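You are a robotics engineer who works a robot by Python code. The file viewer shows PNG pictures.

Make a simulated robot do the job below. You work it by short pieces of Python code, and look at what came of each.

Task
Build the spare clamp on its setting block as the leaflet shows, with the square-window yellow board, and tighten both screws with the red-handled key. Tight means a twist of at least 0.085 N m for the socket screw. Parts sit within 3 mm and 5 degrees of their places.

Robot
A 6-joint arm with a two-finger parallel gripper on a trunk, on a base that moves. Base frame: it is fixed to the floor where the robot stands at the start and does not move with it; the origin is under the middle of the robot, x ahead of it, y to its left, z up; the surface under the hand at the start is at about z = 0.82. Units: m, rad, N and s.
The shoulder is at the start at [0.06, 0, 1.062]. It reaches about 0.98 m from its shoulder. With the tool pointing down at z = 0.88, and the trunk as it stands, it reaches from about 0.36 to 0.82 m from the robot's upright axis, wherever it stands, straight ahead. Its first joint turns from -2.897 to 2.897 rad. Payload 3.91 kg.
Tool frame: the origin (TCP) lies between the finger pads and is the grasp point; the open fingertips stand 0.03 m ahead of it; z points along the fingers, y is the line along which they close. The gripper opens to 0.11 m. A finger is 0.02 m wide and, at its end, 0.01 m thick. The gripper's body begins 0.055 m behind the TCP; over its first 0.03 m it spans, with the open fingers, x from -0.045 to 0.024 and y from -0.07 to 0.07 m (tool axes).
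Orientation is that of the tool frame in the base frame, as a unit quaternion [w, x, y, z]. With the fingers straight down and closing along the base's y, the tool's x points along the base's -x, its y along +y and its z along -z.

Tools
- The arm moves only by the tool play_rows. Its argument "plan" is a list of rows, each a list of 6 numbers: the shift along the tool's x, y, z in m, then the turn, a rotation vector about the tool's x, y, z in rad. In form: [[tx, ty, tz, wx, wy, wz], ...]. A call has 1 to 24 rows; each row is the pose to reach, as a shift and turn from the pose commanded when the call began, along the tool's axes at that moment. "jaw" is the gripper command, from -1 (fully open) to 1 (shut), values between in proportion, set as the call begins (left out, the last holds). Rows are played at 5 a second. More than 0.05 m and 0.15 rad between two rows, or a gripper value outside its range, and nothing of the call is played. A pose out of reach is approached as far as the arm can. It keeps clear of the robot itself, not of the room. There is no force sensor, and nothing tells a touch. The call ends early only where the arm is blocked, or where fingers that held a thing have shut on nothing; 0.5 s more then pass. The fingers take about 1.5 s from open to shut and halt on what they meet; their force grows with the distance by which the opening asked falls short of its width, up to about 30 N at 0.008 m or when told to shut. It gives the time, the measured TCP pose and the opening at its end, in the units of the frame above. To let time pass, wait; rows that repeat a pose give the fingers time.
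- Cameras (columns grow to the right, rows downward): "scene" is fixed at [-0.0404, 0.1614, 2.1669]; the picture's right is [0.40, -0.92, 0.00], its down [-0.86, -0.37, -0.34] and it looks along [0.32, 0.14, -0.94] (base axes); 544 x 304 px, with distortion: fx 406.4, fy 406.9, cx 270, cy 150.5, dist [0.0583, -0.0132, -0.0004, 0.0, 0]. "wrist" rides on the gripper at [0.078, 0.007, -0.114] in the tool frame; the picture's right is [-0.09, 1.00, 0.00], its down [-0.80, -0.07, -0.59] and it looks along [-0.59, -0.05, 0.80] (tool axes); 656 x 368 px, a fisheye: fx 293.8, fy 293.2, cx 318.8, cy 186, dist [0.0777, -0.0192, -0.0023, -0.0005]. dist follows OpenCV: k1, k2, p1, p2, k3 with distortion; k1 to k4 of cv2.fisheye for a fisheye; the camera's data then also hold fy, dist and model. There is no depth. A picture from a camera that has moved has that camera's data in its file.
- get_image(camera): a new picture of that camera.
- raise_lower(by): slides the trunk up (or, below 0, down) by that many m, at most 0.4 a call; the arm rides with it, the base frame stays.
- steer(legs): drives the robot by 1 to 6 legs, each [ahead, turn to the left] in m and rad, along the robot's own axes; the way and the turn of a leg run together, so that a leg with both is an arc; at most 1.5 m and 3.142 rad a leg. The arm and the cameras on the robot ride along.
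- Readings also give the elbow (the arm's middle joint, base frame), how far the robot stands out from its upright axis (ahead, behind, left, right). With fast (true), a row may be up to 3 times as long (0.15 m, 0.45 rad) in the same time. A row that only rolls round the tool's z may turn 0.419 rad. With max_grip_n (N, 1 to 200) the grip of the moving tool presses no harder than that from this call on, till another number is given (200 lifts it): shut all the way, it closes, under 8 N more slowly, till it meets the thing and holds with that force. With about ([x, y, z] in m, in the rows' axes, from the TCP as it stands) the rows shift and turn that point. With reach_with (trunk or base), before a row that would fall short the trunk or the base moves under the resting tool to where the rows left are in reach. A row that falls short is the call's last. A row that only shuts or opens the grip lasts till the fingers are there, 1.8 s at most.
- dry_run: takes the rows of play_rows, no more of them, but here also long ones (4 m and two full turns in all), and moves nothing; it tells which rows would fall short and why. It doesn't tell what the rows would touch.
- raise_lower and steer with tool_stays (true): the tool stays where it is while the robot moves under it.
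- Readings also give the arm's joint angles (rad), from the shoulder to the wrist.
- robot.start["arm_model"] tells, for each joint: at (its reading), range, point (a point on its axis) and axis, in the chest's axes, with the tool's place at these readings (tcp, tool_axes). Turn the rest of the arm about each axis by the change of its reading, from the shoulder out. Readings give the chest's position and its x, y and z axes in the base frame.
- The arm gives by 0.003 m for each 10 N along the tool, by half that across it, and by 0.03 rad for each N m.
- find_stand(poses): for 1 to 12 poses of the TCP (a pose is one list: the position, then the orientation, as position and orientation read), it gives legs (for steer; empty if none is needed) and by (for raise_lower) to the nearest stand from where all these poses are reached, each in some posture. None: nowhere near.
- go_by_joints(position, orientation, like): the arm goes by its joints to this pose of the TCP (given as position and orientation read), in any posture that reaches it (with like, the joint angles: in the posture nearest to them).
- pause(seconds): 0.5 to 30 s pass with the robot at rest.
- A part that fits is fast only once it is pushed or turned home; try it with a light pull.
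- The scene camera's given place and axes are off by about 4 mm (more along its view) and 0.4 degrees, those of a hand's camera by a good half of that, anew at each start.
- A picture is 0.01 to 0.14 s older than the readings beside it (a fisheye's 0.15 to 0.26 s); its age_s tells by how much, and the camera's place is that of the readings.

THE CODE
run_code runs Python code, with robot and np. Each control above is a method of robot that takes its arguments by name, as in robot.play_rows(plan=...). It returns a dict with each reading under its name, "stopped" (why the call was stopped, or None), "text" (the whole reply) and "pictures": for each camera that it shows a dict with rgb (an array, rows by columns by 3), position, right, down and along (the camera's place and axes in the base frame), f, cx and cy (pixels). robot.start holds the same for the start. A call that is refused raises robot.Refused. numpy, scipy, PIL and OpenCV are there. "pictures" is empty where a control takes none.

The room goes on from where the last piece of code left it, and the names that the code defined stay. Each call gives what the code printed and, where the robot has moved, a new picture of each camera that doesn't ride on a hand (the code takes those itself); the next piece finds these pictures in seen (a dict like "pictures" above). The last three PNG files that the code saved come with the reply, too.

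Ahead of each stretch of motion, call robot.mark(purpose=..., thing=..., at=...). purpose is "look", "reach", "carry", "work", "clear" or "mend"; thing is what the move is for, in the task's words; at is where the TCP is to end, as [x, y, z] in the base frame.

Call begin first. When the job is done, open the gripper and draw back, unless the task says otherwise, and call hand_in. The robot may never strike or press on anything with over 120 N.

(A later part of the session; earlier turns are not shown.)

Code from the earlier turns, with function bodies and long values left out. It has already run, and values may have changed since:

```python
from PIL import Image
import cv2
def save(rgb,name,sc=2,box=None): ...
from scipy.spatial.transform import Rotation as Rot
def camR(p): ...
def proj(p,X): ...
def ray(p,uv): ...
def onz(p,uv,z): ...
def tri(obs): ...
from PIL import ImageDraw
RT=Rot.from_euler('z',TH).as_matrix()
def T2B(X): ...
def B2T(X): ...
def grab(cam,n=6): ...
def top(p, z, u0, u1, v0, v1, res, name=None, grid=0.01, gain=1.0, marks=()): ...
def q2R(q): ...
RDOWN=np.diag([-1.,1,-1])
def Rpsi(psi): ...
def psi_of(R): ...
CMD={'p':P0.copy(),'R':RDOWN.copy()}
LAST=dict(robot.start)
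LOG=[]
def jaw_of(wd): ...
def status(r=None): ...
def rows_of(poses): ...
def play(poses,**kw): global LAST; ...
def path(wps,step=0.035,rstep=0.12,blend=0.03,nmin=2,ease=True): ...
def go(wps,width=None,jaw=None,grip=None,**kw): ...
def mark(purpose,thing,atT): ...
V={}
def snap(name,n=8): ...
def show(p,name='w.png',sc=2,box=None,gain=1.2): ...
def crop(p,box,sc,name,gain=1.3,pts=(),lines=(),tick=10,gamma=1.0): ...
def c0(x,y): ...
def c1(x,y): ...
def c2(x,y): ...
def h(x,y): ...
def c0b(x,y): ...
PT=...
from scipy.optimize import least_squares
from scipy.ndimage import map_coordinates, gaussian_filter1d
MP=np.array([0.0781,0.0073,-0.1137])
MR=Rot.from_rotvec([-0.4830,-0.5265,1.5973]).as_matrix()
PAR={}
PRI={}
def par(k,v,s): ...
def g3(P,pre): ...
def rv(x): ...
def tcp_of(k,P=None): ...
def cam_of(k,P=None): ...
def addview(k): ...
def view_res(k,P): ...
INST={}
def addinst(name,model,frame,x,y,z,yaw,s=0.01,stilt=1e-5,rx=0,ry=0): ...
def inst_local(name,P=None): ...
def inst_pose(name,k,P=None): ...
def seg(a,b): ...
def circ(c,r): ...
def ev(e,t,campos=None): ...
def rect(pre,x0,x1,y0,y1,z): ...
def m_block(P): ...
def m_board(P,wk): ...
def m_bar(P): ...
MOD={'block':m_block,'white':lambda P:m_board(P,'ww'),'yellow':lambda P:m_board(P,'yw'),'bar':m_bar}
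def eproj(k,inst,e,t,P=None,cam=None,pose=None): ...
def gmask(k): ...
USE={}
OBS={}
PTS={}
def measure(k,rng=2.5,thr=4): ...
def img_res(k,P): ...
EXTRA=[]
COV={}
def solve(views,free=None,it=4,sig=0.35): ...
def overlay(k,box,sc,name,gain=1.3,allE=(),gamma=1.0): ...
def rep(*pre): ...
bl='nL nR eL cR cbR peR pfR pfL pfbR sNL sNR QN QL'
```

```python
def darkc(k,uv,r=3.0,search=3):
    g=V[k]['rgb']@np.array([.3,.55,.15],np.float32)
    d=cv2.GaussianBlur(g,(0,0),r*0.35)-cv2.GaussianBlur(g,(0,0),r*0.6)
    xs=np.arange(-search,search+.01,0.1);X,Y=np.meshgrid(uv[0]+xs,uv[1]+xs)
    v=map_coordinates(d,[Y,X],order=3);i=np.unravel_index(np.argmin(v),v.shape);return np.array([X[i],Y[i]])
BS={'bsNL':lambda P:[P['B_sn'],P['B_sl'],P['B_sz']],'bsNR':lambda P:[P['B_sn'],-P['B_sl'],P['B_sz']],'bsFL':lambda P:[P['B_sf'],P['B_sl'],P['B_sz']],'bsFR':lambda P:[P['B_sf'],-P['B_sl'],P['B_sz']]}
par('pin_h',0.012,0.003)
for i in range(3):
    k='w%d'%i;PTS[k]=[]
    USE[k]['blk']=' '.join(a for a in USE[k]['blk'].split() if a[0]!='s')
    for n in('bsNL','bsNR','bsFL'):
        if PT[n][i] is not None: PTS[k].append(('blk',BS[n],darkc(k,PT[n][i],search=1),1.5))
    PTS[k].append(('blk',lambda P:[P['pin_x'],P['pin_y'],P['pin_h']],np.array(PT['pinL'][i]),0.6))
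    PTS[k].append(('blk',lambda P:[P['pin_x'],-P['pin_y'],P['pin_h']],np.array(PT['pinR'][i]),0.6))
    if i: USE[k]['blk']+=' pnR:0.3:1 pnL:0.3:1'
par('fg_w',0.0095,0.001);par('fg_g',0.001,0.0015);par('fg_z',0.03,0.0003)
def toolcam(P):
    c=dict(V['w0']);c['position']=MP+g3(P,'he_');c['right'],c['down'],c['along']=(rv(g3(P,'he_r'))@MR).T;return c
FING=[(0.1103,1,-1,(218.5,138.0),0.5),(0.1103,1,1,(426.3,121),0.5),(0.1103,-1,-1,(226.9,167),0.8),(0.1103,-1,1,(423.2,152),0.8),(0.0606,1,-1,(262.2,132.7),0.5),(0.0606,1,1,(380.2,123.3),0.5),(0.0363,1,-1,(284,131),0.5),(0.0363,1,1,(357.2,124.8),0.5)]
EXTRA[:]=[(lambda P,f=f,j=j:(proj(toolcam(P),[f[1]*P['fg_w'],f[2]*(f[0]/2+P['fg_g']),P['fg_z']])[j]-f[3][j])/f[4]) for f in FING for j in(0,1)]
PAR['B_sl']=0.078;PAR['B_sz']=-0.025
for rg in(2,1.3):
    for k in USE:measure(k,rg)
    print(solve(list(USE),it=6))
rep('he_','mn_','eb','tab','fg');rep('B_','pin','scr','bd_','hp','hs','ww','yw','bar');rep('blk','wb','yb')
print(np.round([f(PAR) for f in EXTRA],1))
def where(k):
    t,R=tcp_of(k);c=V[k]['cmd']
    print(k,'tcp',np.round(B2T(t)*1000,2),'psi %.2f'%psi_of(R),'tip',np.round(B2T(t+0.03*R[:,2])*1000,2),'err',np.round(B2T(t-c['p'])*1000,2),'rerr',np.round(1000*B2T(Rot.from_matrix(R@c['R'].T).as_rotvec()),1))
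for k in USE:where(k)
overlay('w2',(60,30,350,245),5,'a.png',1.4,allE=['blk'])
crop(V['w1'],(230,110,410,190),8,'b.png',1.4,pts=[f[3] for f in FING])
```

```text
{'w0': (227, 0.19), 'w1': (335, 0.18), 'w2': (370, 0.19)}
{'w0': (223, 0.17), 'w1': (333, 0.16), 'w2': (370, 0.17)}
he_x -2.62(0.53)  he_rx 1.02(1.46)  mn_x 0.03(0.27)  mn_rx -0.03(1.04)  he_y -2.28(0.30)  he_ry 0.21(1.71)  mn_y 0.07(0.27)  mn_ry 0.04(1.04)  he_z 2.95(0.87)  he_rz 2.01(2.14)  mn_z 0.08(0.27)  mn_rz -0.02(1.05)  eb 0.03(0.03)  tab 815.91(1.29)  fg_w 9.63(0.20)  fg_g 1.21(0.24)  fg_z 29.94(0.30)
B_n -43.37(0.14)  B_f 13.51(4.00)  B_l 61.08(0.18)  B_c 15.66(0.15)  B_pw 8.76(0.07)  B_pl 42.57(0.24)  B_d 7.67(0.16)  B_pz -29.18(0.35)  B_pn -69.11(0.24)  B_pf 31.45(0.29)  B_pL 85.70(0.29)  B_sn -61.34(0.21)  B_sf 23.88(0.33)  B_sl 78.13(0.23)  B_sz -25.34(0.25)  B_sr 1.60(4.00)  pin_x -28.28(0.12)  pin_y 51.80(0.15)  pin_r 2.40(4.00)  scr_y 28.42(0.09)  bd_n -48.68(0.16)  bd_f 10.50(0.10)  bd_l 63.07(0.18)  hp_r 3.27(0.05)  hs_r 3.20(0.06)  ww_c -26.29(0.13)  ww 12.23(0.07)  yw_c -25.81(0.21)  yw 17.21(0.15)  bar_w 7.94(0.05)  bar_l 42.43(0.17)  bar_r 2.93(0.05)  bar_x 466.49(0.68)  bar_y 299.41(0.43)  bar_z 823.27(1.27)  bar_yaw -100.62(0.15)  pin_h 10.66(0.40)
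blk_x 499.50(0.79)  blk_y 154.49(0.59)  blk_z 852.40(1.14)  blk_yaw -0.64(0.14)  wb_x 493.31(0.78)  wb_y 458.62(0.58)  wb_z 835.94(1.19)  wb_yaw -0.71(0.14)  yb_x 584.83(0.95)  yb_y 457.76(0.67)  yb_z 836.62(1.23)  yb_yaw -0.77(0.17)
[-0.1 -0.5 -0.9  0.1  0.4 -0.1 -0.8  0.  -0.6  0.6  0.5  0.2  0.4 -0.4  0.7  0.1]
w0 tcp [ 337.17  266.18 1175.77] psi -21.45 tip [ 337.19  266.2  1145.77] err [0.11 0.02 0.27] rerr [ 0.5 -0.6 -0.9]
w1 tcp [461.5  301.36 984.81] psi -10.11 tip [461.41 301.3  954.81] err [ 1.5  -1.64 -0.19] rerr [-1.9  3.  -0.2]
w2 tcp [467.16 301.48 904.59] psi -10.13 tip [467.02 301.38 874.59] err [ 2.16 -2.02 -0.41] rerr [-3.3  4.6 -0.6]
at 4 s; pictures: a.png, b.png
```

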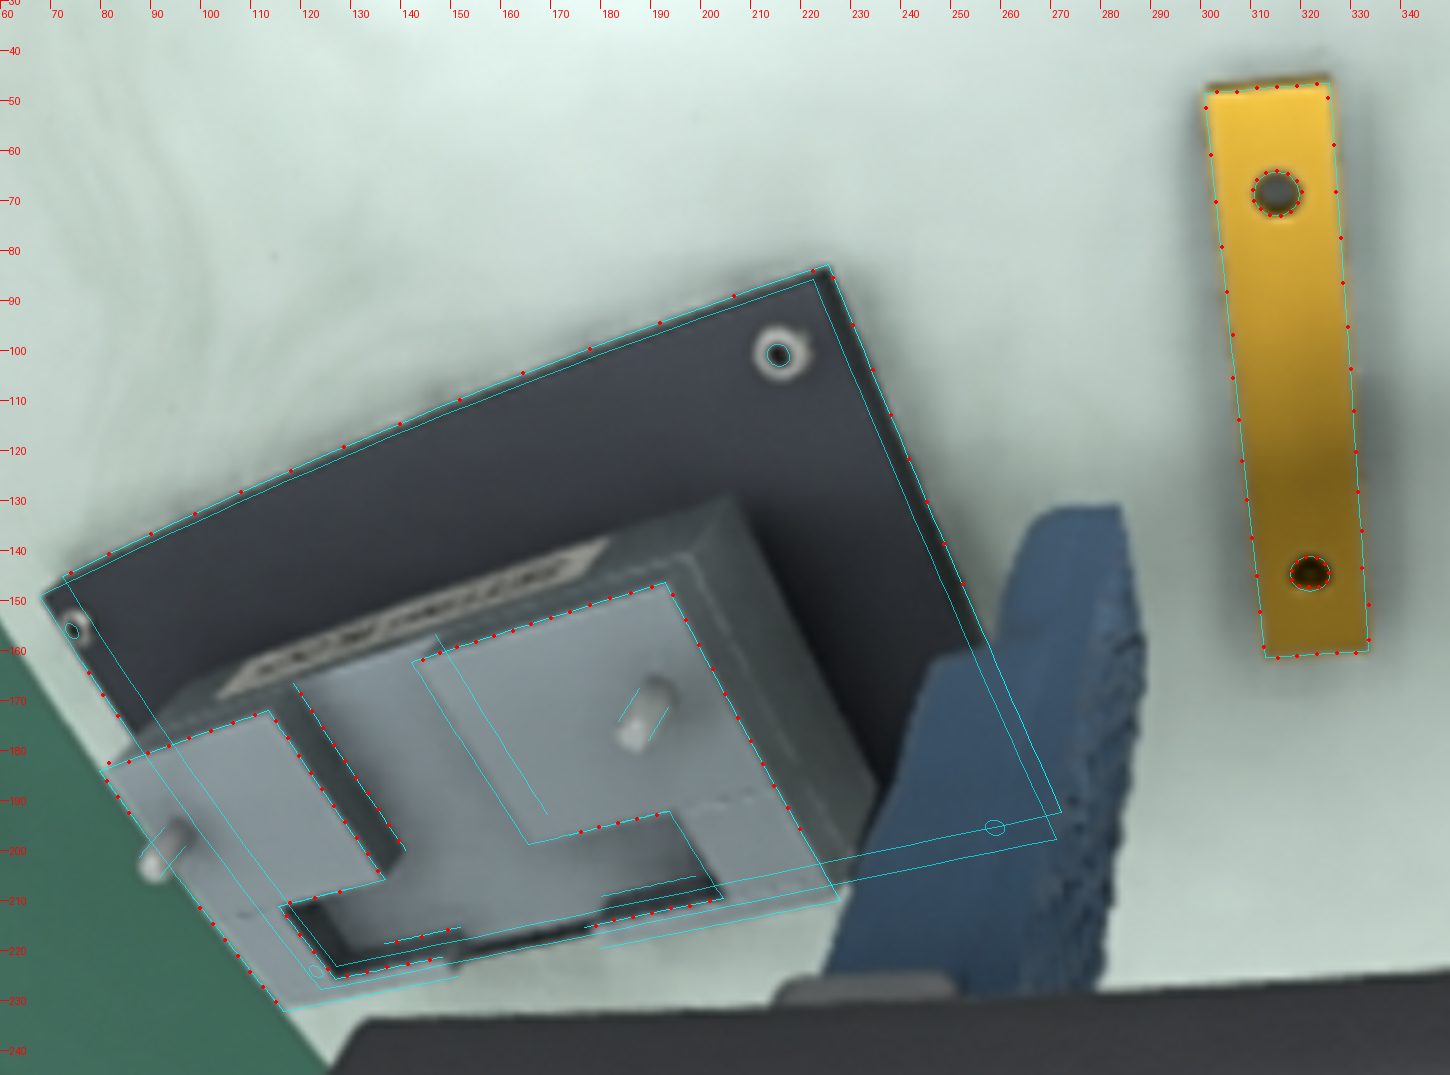

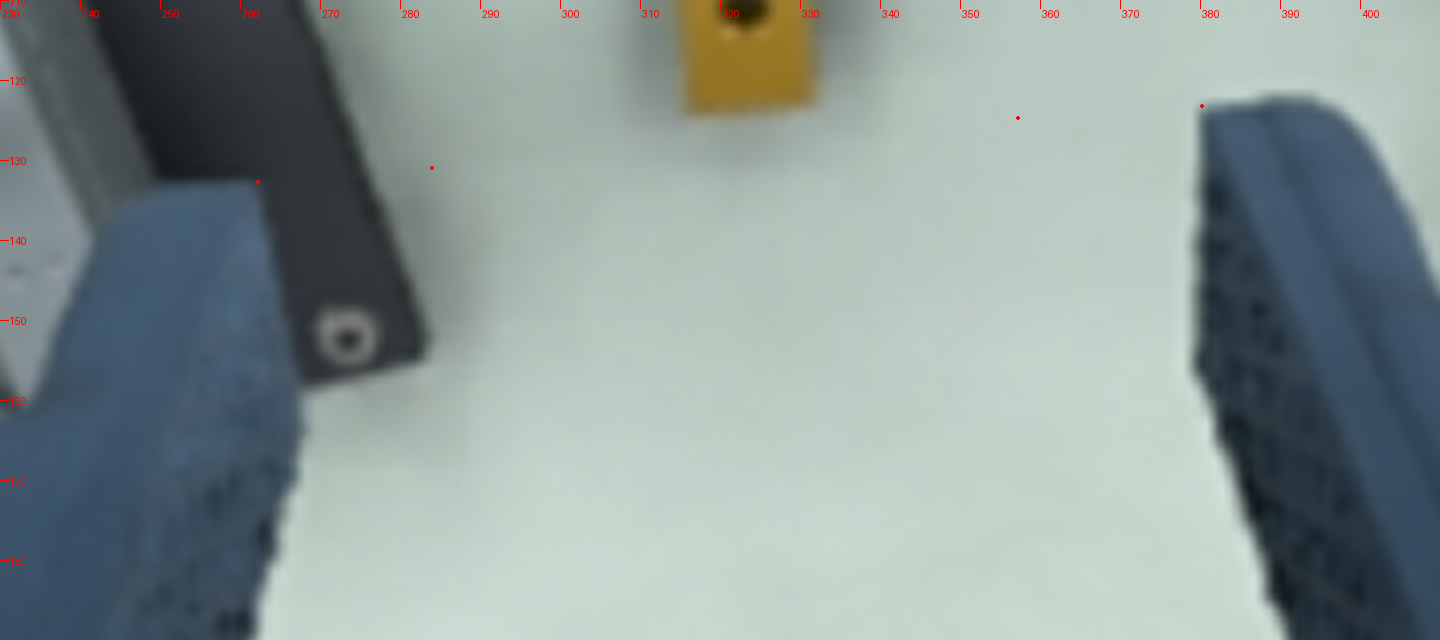

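```python
mark('reach','nut bar of the spare clamp',[0.4665,0.2994,0.8485])
r=go([(0.4643,0.3014,0.8492,-10.6)],step=0.02)
p=snap('w3');show(p);addview('w3')
USE['w3']={'blk':'nL nR eL cR cbR QN QL','wb':'*','bar':'*'}
def vfree(k): return [n for n in PAR if n.startswith(k+'_')]
for rg in(4,2,1.3):
    measure('w3',rg);print(solve(['w3'],vfree('w3')))
where('w3')
overlay('w3',(0,0,656,300),2.4,'a.png',1.2)
```

```text
t 5.0 stop None pT [0.4667 0.3018 0.8503] psi -10.62 zax [-0.0025 -0.0014] w 0.0363 err_mm [2.4 0.4 1.1] rerr [-0.0014  0.0025 -0.0003] q [-1.04, 0.703, 0.0, 1.854, 0.0, 0.588, 0.852]
{'w3': (268, 0.29)}
{'w3': (271, 0.28)}
{'w3': (271, 0.26)}
w3 tcp [467.31 302.48 851.14] psi -10.67 tip [467.21 302.38 821.14] err [3.01 1.08 1.94] rerr [-3.6  3.3 -1.3]
at 5 s; pictures: scene, w.png, a.png
```

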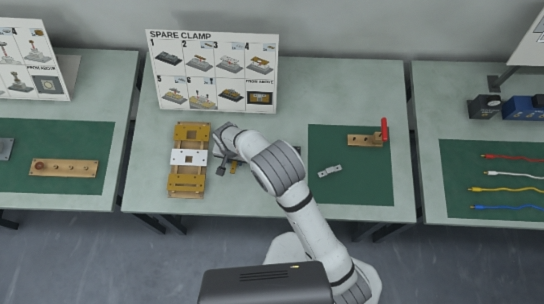

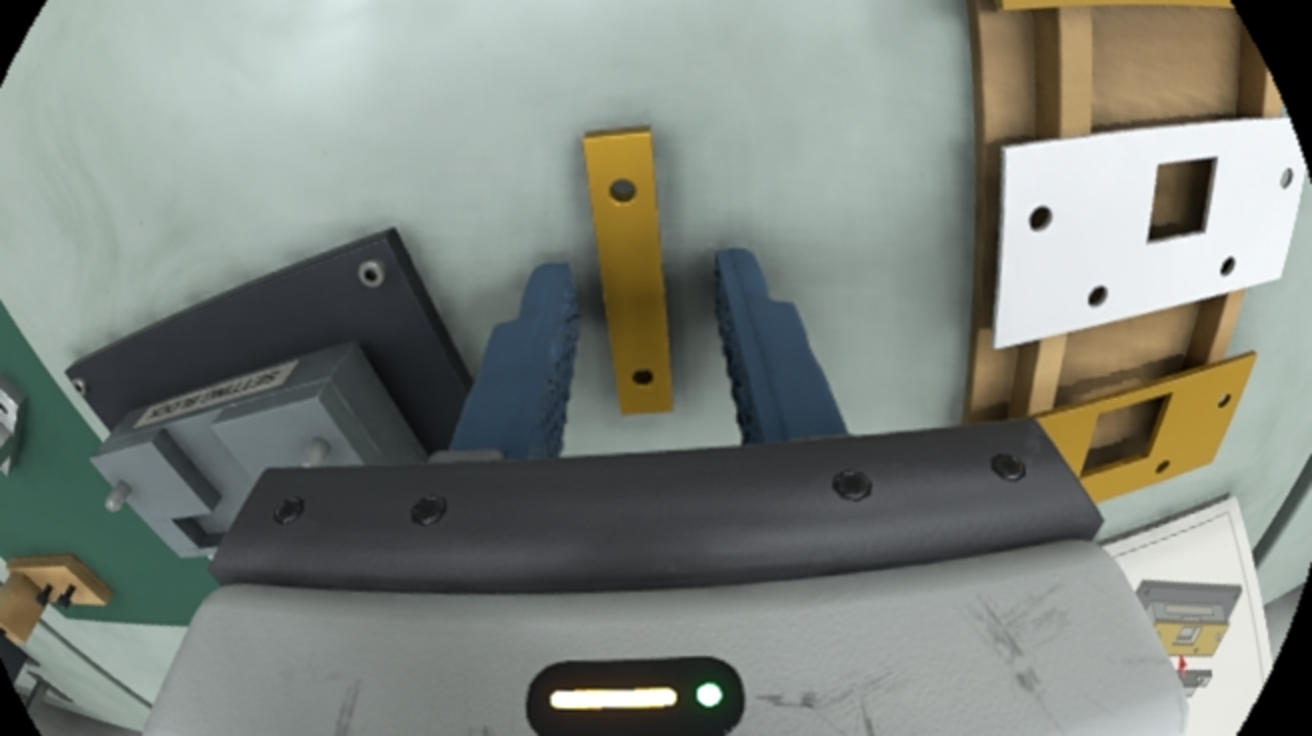

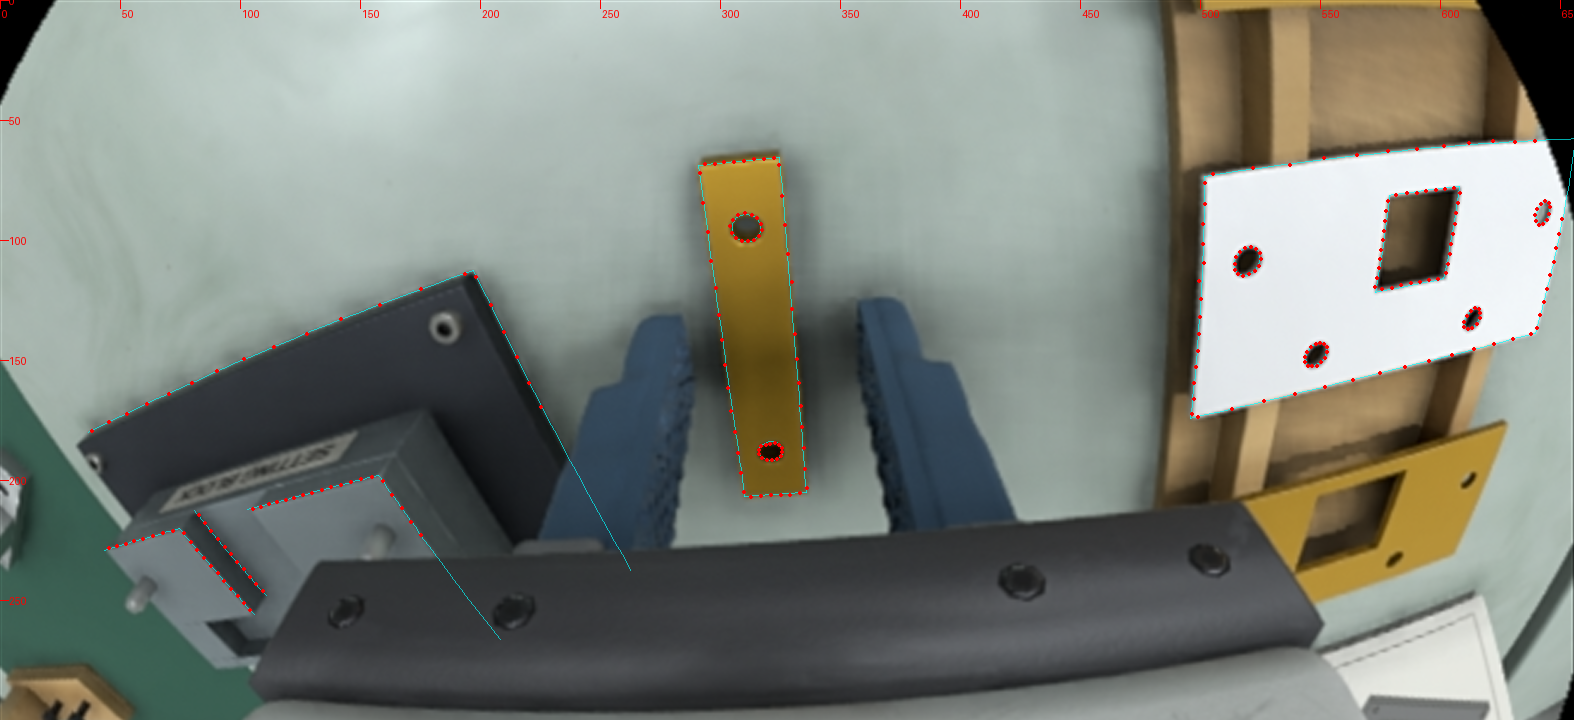

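```python
def addbs(k,names,wt=1.5):
    PTS.setdefault(k,[]);o,R=inst_pose('blk',k);c=cam_of(k)
    for n in names:
        X=o+R@np.array(BS[n](PAR));uv=proj(c,X);r=max(2.5,294*0.0025/np.linalg.norm(X-c['position']))
        m=darkc(k,uv,r,2);PTS[k].append(('blk',BS[n],m,wt));print(n,np.round(m-uv,2))
addbs('w3',['bsNL','bsNR'])
USE['w3']['wb']='oF oN oL:0.3:1 wN wR hpR hsR';USE['w3']['yb']='oL oF:0.6:1 wN wR'
for rg in(2,1.3):
    for k in USE:measure(k,rg)
    print(solve(list(USE),it=5))
rep('he_','mn_','eb','tab','fg');rep('B_','pin','scr','bd_','hp','hs','ww','yw','bar');rep('blk','wb','yb')
for k in USE:where(k)
AM=robot.start['arm_model']
def fk(q,r=None):
    r=r or LAST
    p=np.array(AM['tcp']);R=np.array(AM['tool_axes']).T
    for i in range(6,-1,-1):
        a=np.array(AM['axis'][i]); 
        if np.linalg.norm(a)<0.5: continue
        Ri=rv(a/np.linalg.norm(a)*(q[i]-AM['at'][i]));o=np.array(AM['point'][i]);p=o+Ri@(p-o);R=Ri@R
    C=np.array(r['chest axes']).T
    return np.array(r['chest position'])+C@p,C@R
def ik(p,R,q0,r=None):
    def f(x):
        a,b=fk(np.insert(x,2,0),r);return np.r_[a-p,0.3*Rot.from_matrix(b@R.T).as_rotvec()]
    return np.insert(least_squares(f,np.delete(np.array(q0,float),2)).x,2,0)
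for (c,r),k in zip(LOG,['w1','w2','w3']):
    q=np.array(r['joint angles']);qc=ik(c['p'],c['R'],q,r)
    print(B2T(fk(q,r)[0]),'q-qcmd',np.round((q-qc)*1000,1),'qvis-qcmd',np.round((ik(*tcp_of(k),q,r)-qc)*1000,1),r['chest position'],r['robot x, y, heading'])
p=grab('wrist');print(p['position']-V['w3']['position'],np.abs(p['rgb']-V['w3']['rgb']).max(),p['age_s'])
print(robot.dry_run(plan=[[0,0,0,0,0,0]]))
```

```text
bsNL [-0.1 -0.2]
bsNR [ 0.2 -0.2]
{'w0': (227, 0.19), 'w1': (334, 0.18), 'w2': (371, 0.17), 'w3': (267, 0.19)}
{'w0': (223, 0.2), 'w1': (340, 0.2), 'w2': (371, 0.2), 'w3': (267, 0.2)}
he_x -2.84(0.51)  he_rx 1.92(1.17)  mn_x -0.00(0.26)  mn_rx -0.06(0.96)  he_y -2.12(0.26)  he_ry 1.86(1.41)  mn_y 0.09(0.26)  mn_ry -0.04(0.96)  he_z 2.80(0.87)  he_rz 2.40(2.13)  mn_z 0.10(0.26)  mn_rz -0.09(0.97)  eb 0.07(0.03)  tab 815.40(1.10)  fg_w 9.62(0.20)  fg_g 1.22(0.24)  fg_z 29.93(0.30)
B_n -43.39(0.12)  B_f 13.51(4.00)  B_l 61.14(0.16)  B_c 15.79(0.14)  B_pw 8.83(0.07)  B_pl 42.69(0.23)  B_d 7.90(0.11)  B_pz -29.24(0.31)  B_pn -69.40(0.19)  B_pf 31.49(0.27)  B_pL 85.99(0.24)  B_sn -61.54(0.17)  B_sf 23.85(0.30)  B_sl 78.24(0.19)  B_sz -25.42(0.18)  B_sr 1.60(4.00)  pin_x -28.28(0.10)  pin_y 51.82(0.12)  pin_r 2.40(4.00)  scr_y 28.45(0.07)  bd_n -48.73(0.13)  bd_f 10.46(0.08)  bd_l 63.08(0.15)  hp_r 3.34(0.04)  hs_r 3.27(0.05)  ww_c -25.93(0.11)  ww 12.50(0.06)  yw_c -25.72(0.18)  yw 17.24(0.13)  bar_w 7.97(0.04)  bar_l 42.41(0.12)  bar_r 3.00(0.04)  bar_x 466.13(0.59)  bar_y 299.27(0.36)  bar_z 823.16(1.07)  bar_yaw -100.64(0.14)  pin_h 10.68(0.39)
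blk_x 499.48(0.71)  blk_y 153.97(0.50)  blk_z 851.64(1.02)  blk_yaw -0.65(0.13)  wb_x 493.17(0.70)  wb_y 458.57(0.48)  wb_z 835.41(1.04)  wb_yaw -0.72(0.14)  yb_x 584.49(0.82)  yb_y 457.52(0.57)  yb_z 836.31(1.06)  yb_yaw -0.76(0.16)
w0 tcp [ 337.21  266.14 1175.97] psi -21.45 tip [ 337.24  266.15 1145.97] err [ 0.16 -0.03  0.47] rerr [ 0.4 -0.9 -0.9]
w1 tcp [461.5  301.22 984.54] psi -10.10 tip [461.41 301.17 954.54] err [ 1.5  -1.78 -0.46] rerr [-1.6  3.1 -0. ]
w2 tcp [466.96 301.26 904.2 ] psi -10.12 tip [466.84 301.19 874.2 ] err [ 1.96 -2.24 -0.8 ] rerr [-2.4  4.2 -0.3]
w3 tcp [467.04 302.3  850.7 ] psi -10.65 tip [466.94 302.22 820.7 ] err [2.74 0.9  1.5 ] rerr [-2.6  3.5 -0.9]
[0.4606 0.3008 0.9874] q-qcmd [ 4.  -4.8  0.   0.2 -0.1  5.9 -5.9] qvis-qcmd [ 4.8  2.2  0.  -2.3  1.   3.5 -5.4] [-0.0002, -0.0007, 1.0622] [0.0017, -0.0027, -0.002]
[0.4663 0.3006 0.9044] q-qcmd [ 5.9  1.6  0.  -1.  -0.1  5.  -5.8] qvis-qcmd [ 5.9  3.4  0.  -3.7  1.   5.1 -6.5] [0.0, -0.0005, 1.0622] [0.0017, -0.0027, -0.002]
[0.466  0.3003 0.8505] q-qcmd [ 3.5 -0.4  0.  -4.6 -0.1  8.3 -3.1] qvis-qcmd [  1.9   2.8   0.  -12.6   0.2  14.1  -1.3] [-0.0002, -0.0008, 1.0622] [0.0017, -0.0027, -0.002]
[0. 0. 0.] 3.1666718 0.246
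{'stopped': None, 'text': 'every row is in reach', 'every row is in reach': '', 'pictures': {}}
at 5 s; pictures: scene
```

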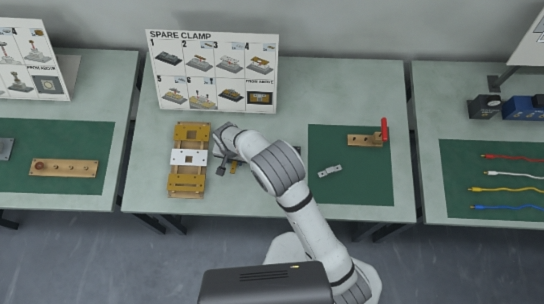

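```python
def cur():
    return np.r_[B2T(CMD['p']),CMD['psi']]
def nudge(du=0,dv=0,dz=0,dpsi=0,**kw):
    kw.setdefault('step',0.012);kw.setdefault('nmin',1);kw.setdefault('ease',False)
    return go([cur()+[du/1000,dv/1000,dz/1000,dpsi]],**kw)
def locate(k,use,extra=(),rgs=(4,2,1.3),bs=()):
    if k not in V: snap(k);addview(k)
    USE[k]=dict(use)
    fr=vfree(k)+[n for n in PAR if n.startswith(tuple(extra)) and PRI[n][1]>2e-5]
    for i,rg in enumerate(rgs):
        if bs and i==len(rgs)-1: PTS[k]=[];addbs(k,bs)
        measure(k,rg);o=solve([k],fr)
    print(o);where(k)
    if extra:rep(*extra)
nudge(-0.9,-3.0,-2.7)
locate('w4',USE['w3'])
show(V['w4'])
```

```text
t 5.6 stop None pT [0.4643 0.2986 0.8492] psi -10.62 zax [0. 0.] w 0.0362 err_mm [0.9 0.2 2.7] rerr [ 0.      0.     -0.0003] q [-1.04, 0.698, 0.0, 1.866, 0.0, 0.578, 0.852]
{'w4': (189, 0.34)}
w4 tcp [465.94 300.58 847.04] psi -10.66 tip [465.91 300.56 817.04] err [2.54 2.18 0.54] rerr [-0.9  1.1 -1.1]
at 6 s; pictures: scene, w.png
```

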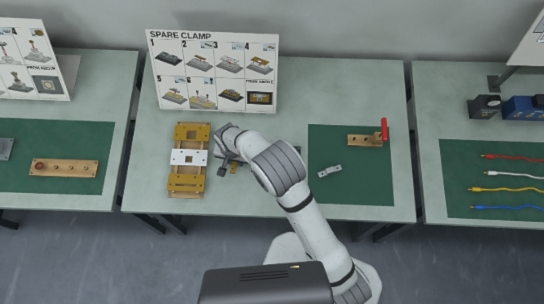

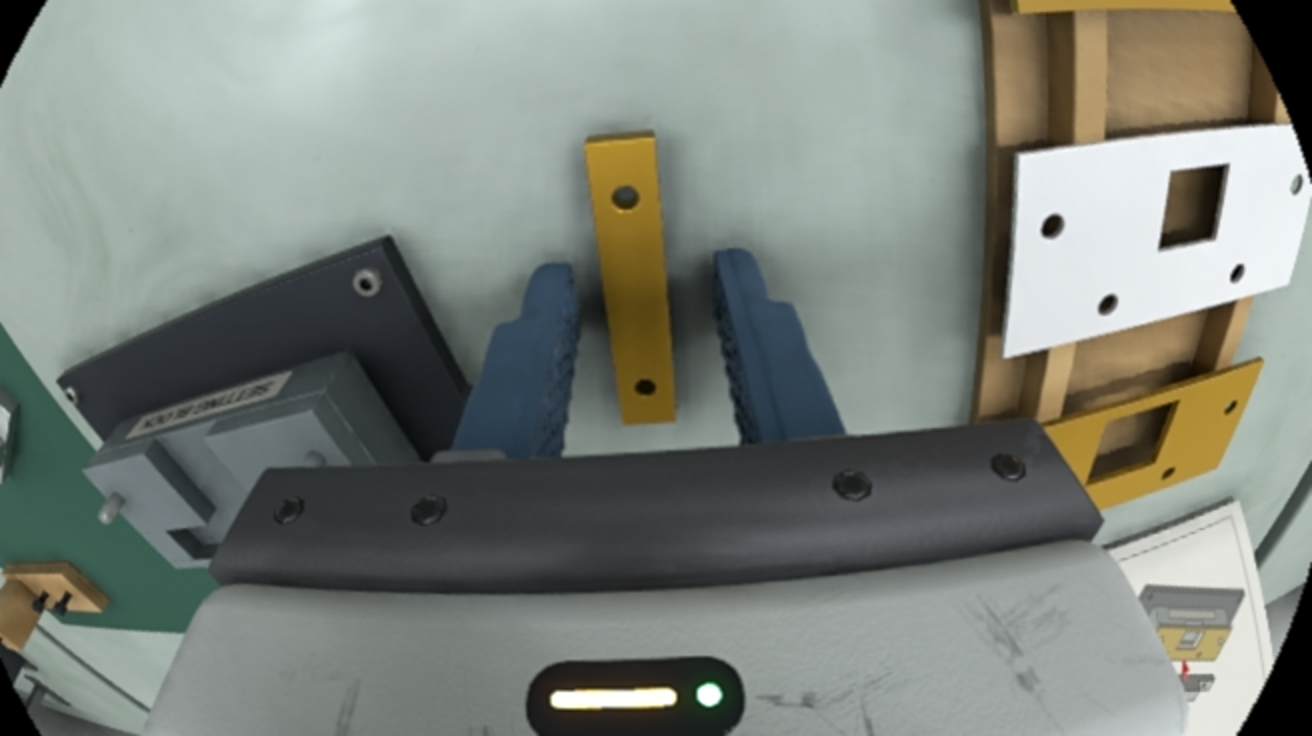

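```python
old=V['w4']['rgb'];p=snap('w4');print(np.abs(p['rgb']-old).max(),B2T(p['position']-camR(p)@MR.T@MP))
locate('w4',USE['w3'],rgs=(5,4,3,2,1.3),bs=['bsNL','bsNR'])
overlay('w4',(0,0,656,300),2.4,'a.png',1.2)
crop(V['w4'],(230,110,410,190),8,'b.png',1.4,pts=[f[3] for f in FING])
crop(V['w3'],(230,110,410,190),8,'c.png',1.4,pts=[f[3] for f in FING])
```

```text
3.25 [0.465  0.299  0.8497]
bsNL [-0.2  0. ]
bsNR [-0.2 -0.2]
{'w4': (262, 0.19)}
w4 tcp [466.71 301.48 845.74] psi -10.60 tip [466.74 301.54 815.74] err [ 3.31  3.08 -0.76] rerr [ 1.8 -1.  -0.1]
at 6 s; pictures: a.png, b.png, c.png
```

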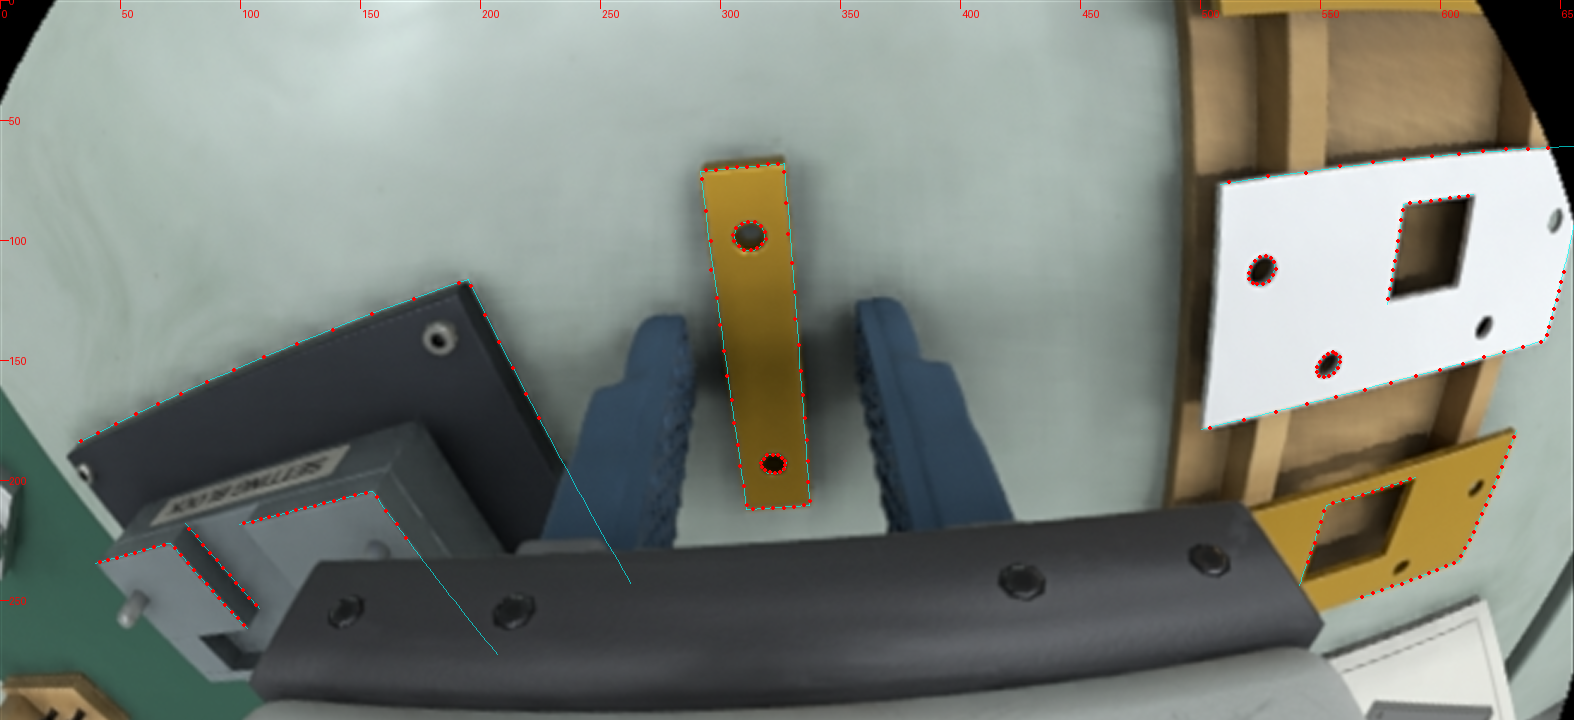

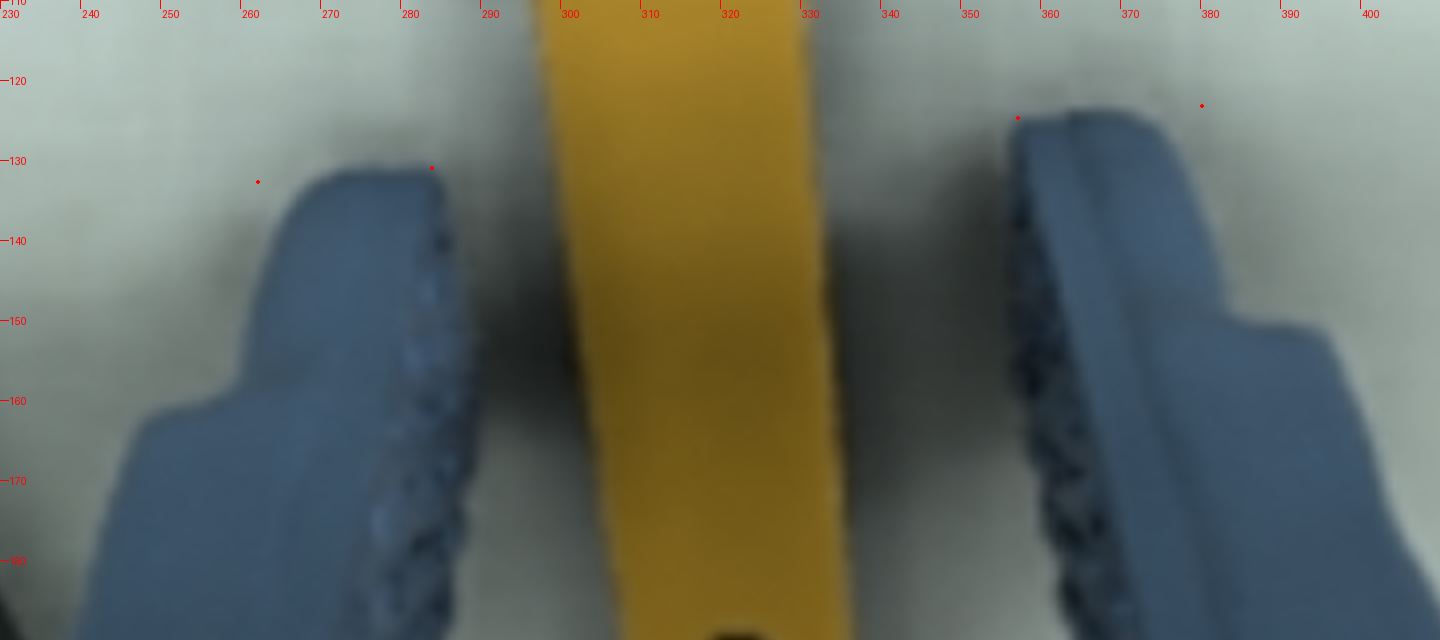

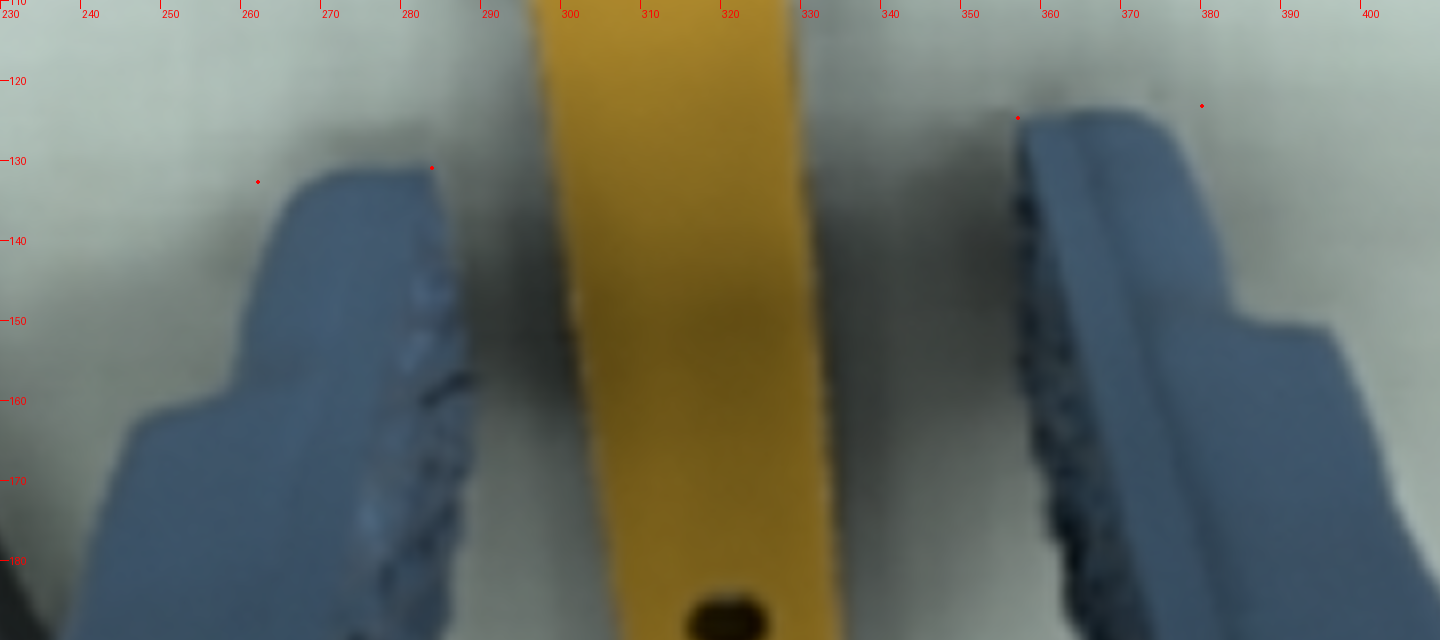

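```python
S4=grab('scene')
r=nudge(jaw=1,grip=20)
print(r['text'])
addinst('hbar','bar','H',0,0,-0.0235,-90,s=0.004,stilt=0.02)
u=dict(USE['w3']);del u['bar'];u['hbar']='oL oR hL hR oN:0:0.3 oF:0:0.3 oN:0.7:1 oF:0.7:1'
locate('w5',u,extra=['hbar_'],rgs=(6,5,4,3,2,1.3),bs=['bsNL','bsNR'])
p=V['w5'];print(B2T(p['position']-camR(p)@MR.T@MP))
overlay('w5',(0,0,656,300),2.4,'a.png',1.2)
```

```text
t 7.0 stop None pT [0.463  0.2983 0.8494] psi -10.49 zax [0. 0.] w 0.0158 err_mm [-0.4 -0.1  2.9] rerr [0.     0.     0.0019] q [-1.04, 0.696, 0.0, 1.871, 0.0, 0.576, 0.85]
clock: 7.0
position: [0.3222, 0.4467, 0.8494]
orientation: [0.0, -0.095, 0.995, 0.0]
gripper_width: 0.0158
joint angles: [-1.04, 0.696, 0.0, 1.871, 0.0, 0.576, 0.85]
elbow: [0.2023, 0.2453, 1.3457]
joints allow a turn about the tool's z of: [2.094, -3.84]
trunk travel left (down, up): [-0.487, 0.123]
robot x, y, heading: [0.0017, -0.0027, -0.002]
stands out: [0.379, 0.26, 0.506, 0.263]
chest position: [-0.0003, -0.001, 1.0622]
chest axes: [[1.0, 0.0, 0.0002], [0.0, 1.0, 0.0004], [-0.0002, -0.0004, 1.0]]
bsNL [-0.1 -0.1]
bsNR [-0.2 -0.2]
{'w5': (266, 0.19)}
w5 tcp [463.9  298.86 845.7 ] psi -10.59 tip [463.87 298.89 815.7 ] err [ 0.5   0.46 -0.8 ] rerr [0.9 1.2 0.1]
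hbar_x 2.55(0.18)  hbar_y -0.28(0.04)  hbar_z -23.75(0.39)  hbar_yaw -90.20(0.07)  hbar_rx 3.77(15.64)  hbar_ry -19.85(5.47)
[0.4637 0.2985 0.8507]
at 7 s; pictures: scene, a.png
```

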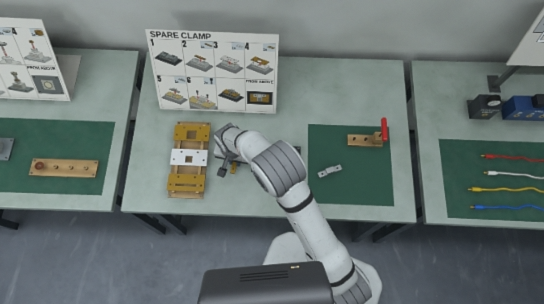

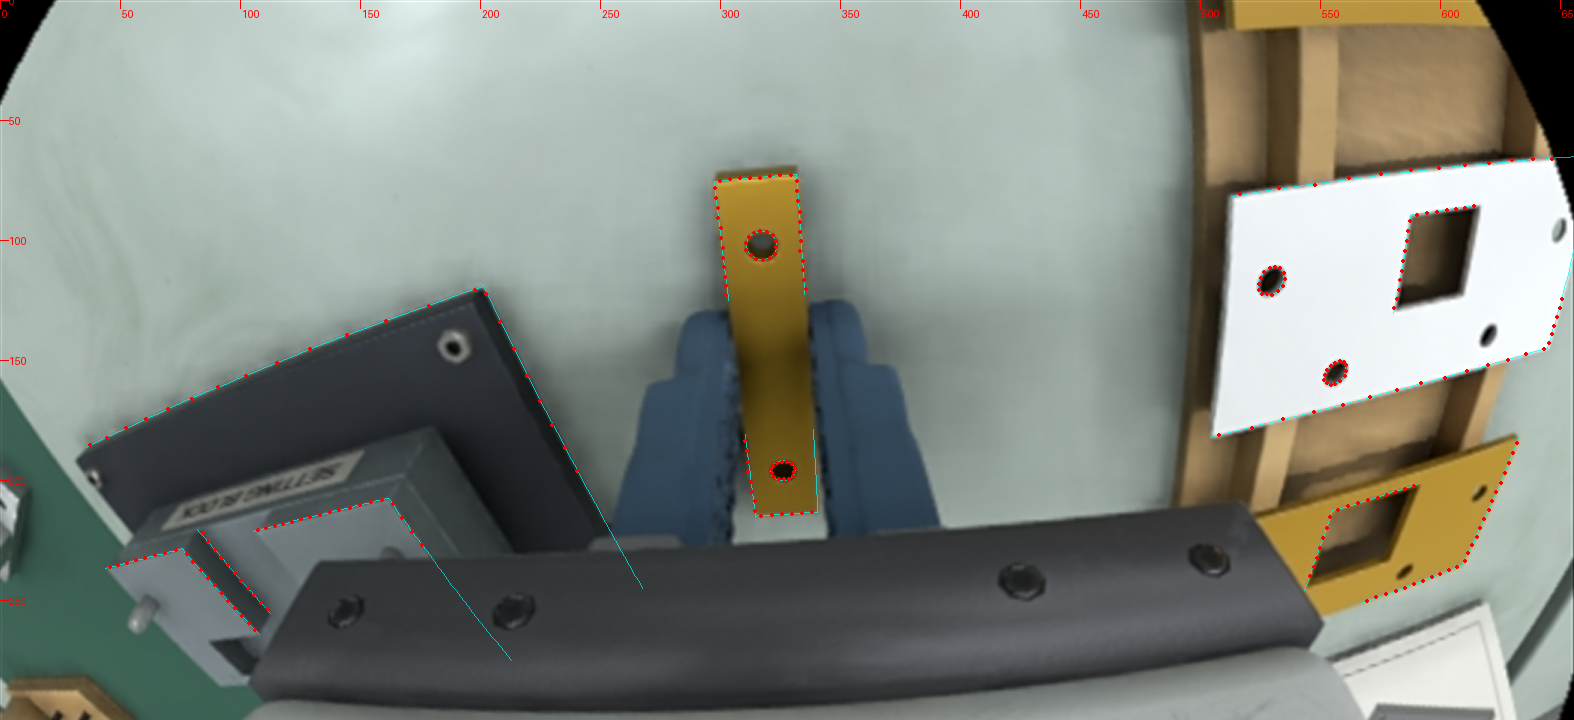

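```python
STALE={'w1','w2','w3','w4'}
def view_res(k,P):
    t,R=tcp_of(k,P);p=V[k];f=0.01 if k in STALE else 1
    e1=(t+R@(MP+g3(P,'mn_'))-p['position'])/0.0007*f
    e2=cv2.Rodrigues(R@rv(g3(P,'mn_r'))@MR@camR(p).T)[0].ravel()/0.0018*f
    return np.r_[e1,e2]
for k in STALE:
    for a in 'xyz':PRI[k+'_'+a]=(0,0.01);PRI[k+'_r'+a]=(0,0.006)
PRI['tab']=(0.82,0.002)
FEX=list(EXTRA)
EXTRA.append(lambda P:(tcp_of('w5',P)[0][2]-0.03-P['tab']+0.0002)/0.0004)
PRI['hbar_ry']=(0,0.004);PRI['hbar_rx']=(0,0.004)
for rg in(2,1.3):
    for k in USE:measure(k,rg)
    print(solve(list(USE),it=5))
rep('he_','mn_','eb','tab','fg');rep('B_','pin','scr','bd_','hp','hs','ww','yw','bar');rep('blk','wb','yb','hbar')
for k in USE:where(k)
print(np.round([f(PAR) for f in EXTRA],1))
import time
print(robot.get_image(camera='wrist')['taken'])
```

```text
{'w0': (227, 0.18), 'w1': (341, 0.2), 'w2': (374, 0.17), 'w3': (267, 0.18), 'w4': (262, 0.15), 'w5': (266, 0.16)}
{'w0': (223, 0.21), 'w1': (340, 0.21), 'w2': (368, 0.19), 'w3': (267, 0.19), 'w4': (262, 0.14), 'w5': (266, 0.12)}
he_x -3.30(0.38)  he_rx 0.09(1.21)  mn_x -0.06(0.28)  mn_rx -0.22(1.12)  he_y -2.41(0.26)  he_ry 1.52(1.39)  mn_y -0.01(0.28)  mn_ry 0.47(1.12)  he_z 3.91(0.49)  he_rz 2.53(2.16)  mn_z -0.07(0.28)  mn_rz 0.10(1.13)  eb 0.05(0.02)  tab 819.81(0.58)  fg_w 9.57(0.19)  fg_g 0.97(0.17)  fg_z 30.03(0.29)
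B_n -42.86(0.11)  B_f 13.50(4.00)  B_l 60.35(0.15)  B_c 15.57(0.12)  B_pw 8.72(0.07)  B_pl 42.11(0.22)  B_d 7.81(0.08)  B_pz -28.98(0.29)  B_pn -68.58(0.17)  B_pf 31.13(0.27)  B_pL 84.94(0.22)  B_sn -60.86(0.15)  B_sf 23.56(0.30)  B_sl 77.23(0.17)  B_sz -25.11(0.14)  B_sr 1.60(4.00)  pin_x -28.00(0.08)  pin_y 51.19(0.10)  pin_r 2.40(4.00)  scr_y 28.14(0.05)  bd_n -48.26(0.11)  bd_f 10.27(0.06)  bd_l 62.36(0.13)  hp_r 3.30(0.03)  hs_r 3.29(0.04)  ww_c -25.46(0.10)  ww 12.47(0.06)  yw_c -25.36(0.15)  yw 17.07(0.12)  bar_w 7.89(0.03)  bar_l 41.96(0.09)  bar_r 2.97(0.03)  bar_x 464.82(0.55)  bar_y 299.02(0.47)  bar_z 827.27(0.66)  bar_yaw -100.57(0.14)  pin_h 10.59(0.39)
blk_x 497.83(0.66)  blk_y 155.49(0.57)  blk_z 855.50(0.62)  blk_yaw -0.64(0.14)  wb_x 491.35(0.69)  wb_y 456.42(0.57)  wb_z 839.81(0.70)  wb_yaw -0.68(0.14)  yb_x 581.60(0.78)  yb_y 455.51(0.67)  yb_z 840.59(0.71)  yb_yaw -0.74(0.16)  hbar_x 1.81(0.35)  hbar_y -0.25(0.12)  hbar_z -22.45(0.55)  hbar_yaw -90.22(0.14)  hbar_rx 0.45(3.95)  hbar_ry -5.70(3.38)
w0 tcp [ 337.38  265.96 1175.7 ] psi -21.40 tip [ 337.41  265.94 1145.7 ] err [ 0.32 -0.2   0.2 ] rerr [-0.7 -1.1 -0.1]
w1 tcp [460.52 300.74 986.65] psi -10.04 tip [460.42 300.67 956.65] err [ 0.52 -2.26  1.65] rerr [-2.1  3.4  1.1]
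w2 tcp [465.96 300.89 907.34] psi -10.05 tip [465.82 300.8  877.34] err [ 0.96 -2.61  2.34] rerr [-3.1  4.9  0.9]
w3 tcp [466.06 301.99 854.48] psi -10.60 tip [465.92 301.89 824.48] err [1.76 0.59 5.28] rerr [-3.4  4.8  0. ]
w4 tcp [465.74 301.21 849.52] psi -10.55 tip [465.76 301.23 819.52] err [2.34 2.81 3.02] rerr [ 0.8 -0.7  0.8]
w5 tcp [462.98 298.61 849.48] psi -10.54 tip [462.94 298.61 819.48] err [-0.42  0.21  2.98] rerr [-0.1  1.4  1.1]
[-0.6 -0.3 -0.5 -0.1  0.1  0.1 -0.5 -0.  -0.5  0.7  0.4  0.1  0.8 -0.3  0.2  0.1 -0.3]
at 7 s; pictures: none, as the robot has not moved
```

```python
def go(wps,width=None,jaw=None,grip=None,settle=1,**kw):
    ps=path(wps,**kw); ps=ps+[ps[-1]]*settle; assert len(ps)<=24,len(ps)
    k={}
    if width is not None:k['jaw']=jaw_of(width)
    if jaw is not None:k['jaw']=jaw
    if grip is not None:k['max_grip_n']=grip
    r=play(ps,**k); CMD['psi']=wps[-1][3]; return r
def tcp_for(held,x,y,z,yaw):
    """TCP (u,v,z,psi) that puts held instance's origin at x,y,z with yaw (rad)"""
    psi=yaw-PAR[held+'_yaw'];psi=(psi+np.pi)%(2*np.pi)-np.pi
    return np.r_[np.array([x,y,z])-rv([0,0,psi])@g3(PAR,held+'_'),np.degrees(psi)]
def blkpt(x,y,z):
    o,R=inst_local('blk');return o+R@np.array([x,y,z])
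tg=tcp_for('hbar',*blkpt(0,0,-0.0003),PAR['blk_yaw']+np.pi);print(tg)
mark('carry','nut bar of the spare clamp',tg)
c=cur()
r=go([c+[0,0,0.075,-8],tg+[0,0.01,0.05,3],tg+[0,0,0.022,0]],step=0.035,rstep=0.14)
print(r['text'])
p=snap('w6');addview('w6');show(p)
USE['w6']={};overlay('w6',(180,20,430,240),5,'a.png',1.3,allE=['blk','hbar'])
```

```text
[  0.4981   0.1573   0.8777 -90.4154]
t 10.2 stop None pT [0.4986 0.1568 0.8978] psi -90.46 zax [-0.0033 -0.0022] w 0.0157 err_mm [ 0.5 -0.5 -1.9] rerr [-0.0022  0.0033 -0.0009] q [-0.756, 0.538, 0.0, 2.0, 0.002, 0.607, 1.96]
clock: 10.2
position: [0.407, 0.3279, 0.8978]
orientation: [0.0, 0.567, 0.824, -0.002]
gripper_width: 0.0157
joint angles: [-0.756, 0.538, 0.0, 2.0, 0.002, 0.607, 1.96]
elbow: [0.2325, 0.1621, 1.3877]
joints allow a turn about the tool's z of: [1.047, -4.887]
trunk travel left (down, up): [-0.487, 0.123]
robot x, y, heading: [0.0017, -0.0027, -0.002]
stands out: [0.469, 0.26, 0.429, 0.263]
chest position: [-0.0001, -0.0005, 1.0622]
chest axes: [[1.0, 0.0, 0.0], [0.0, 1.0, -0.0002], [0.0, 0.0002, 1.0]]
at 10 s; pictures: scene, w.png, a.png
```

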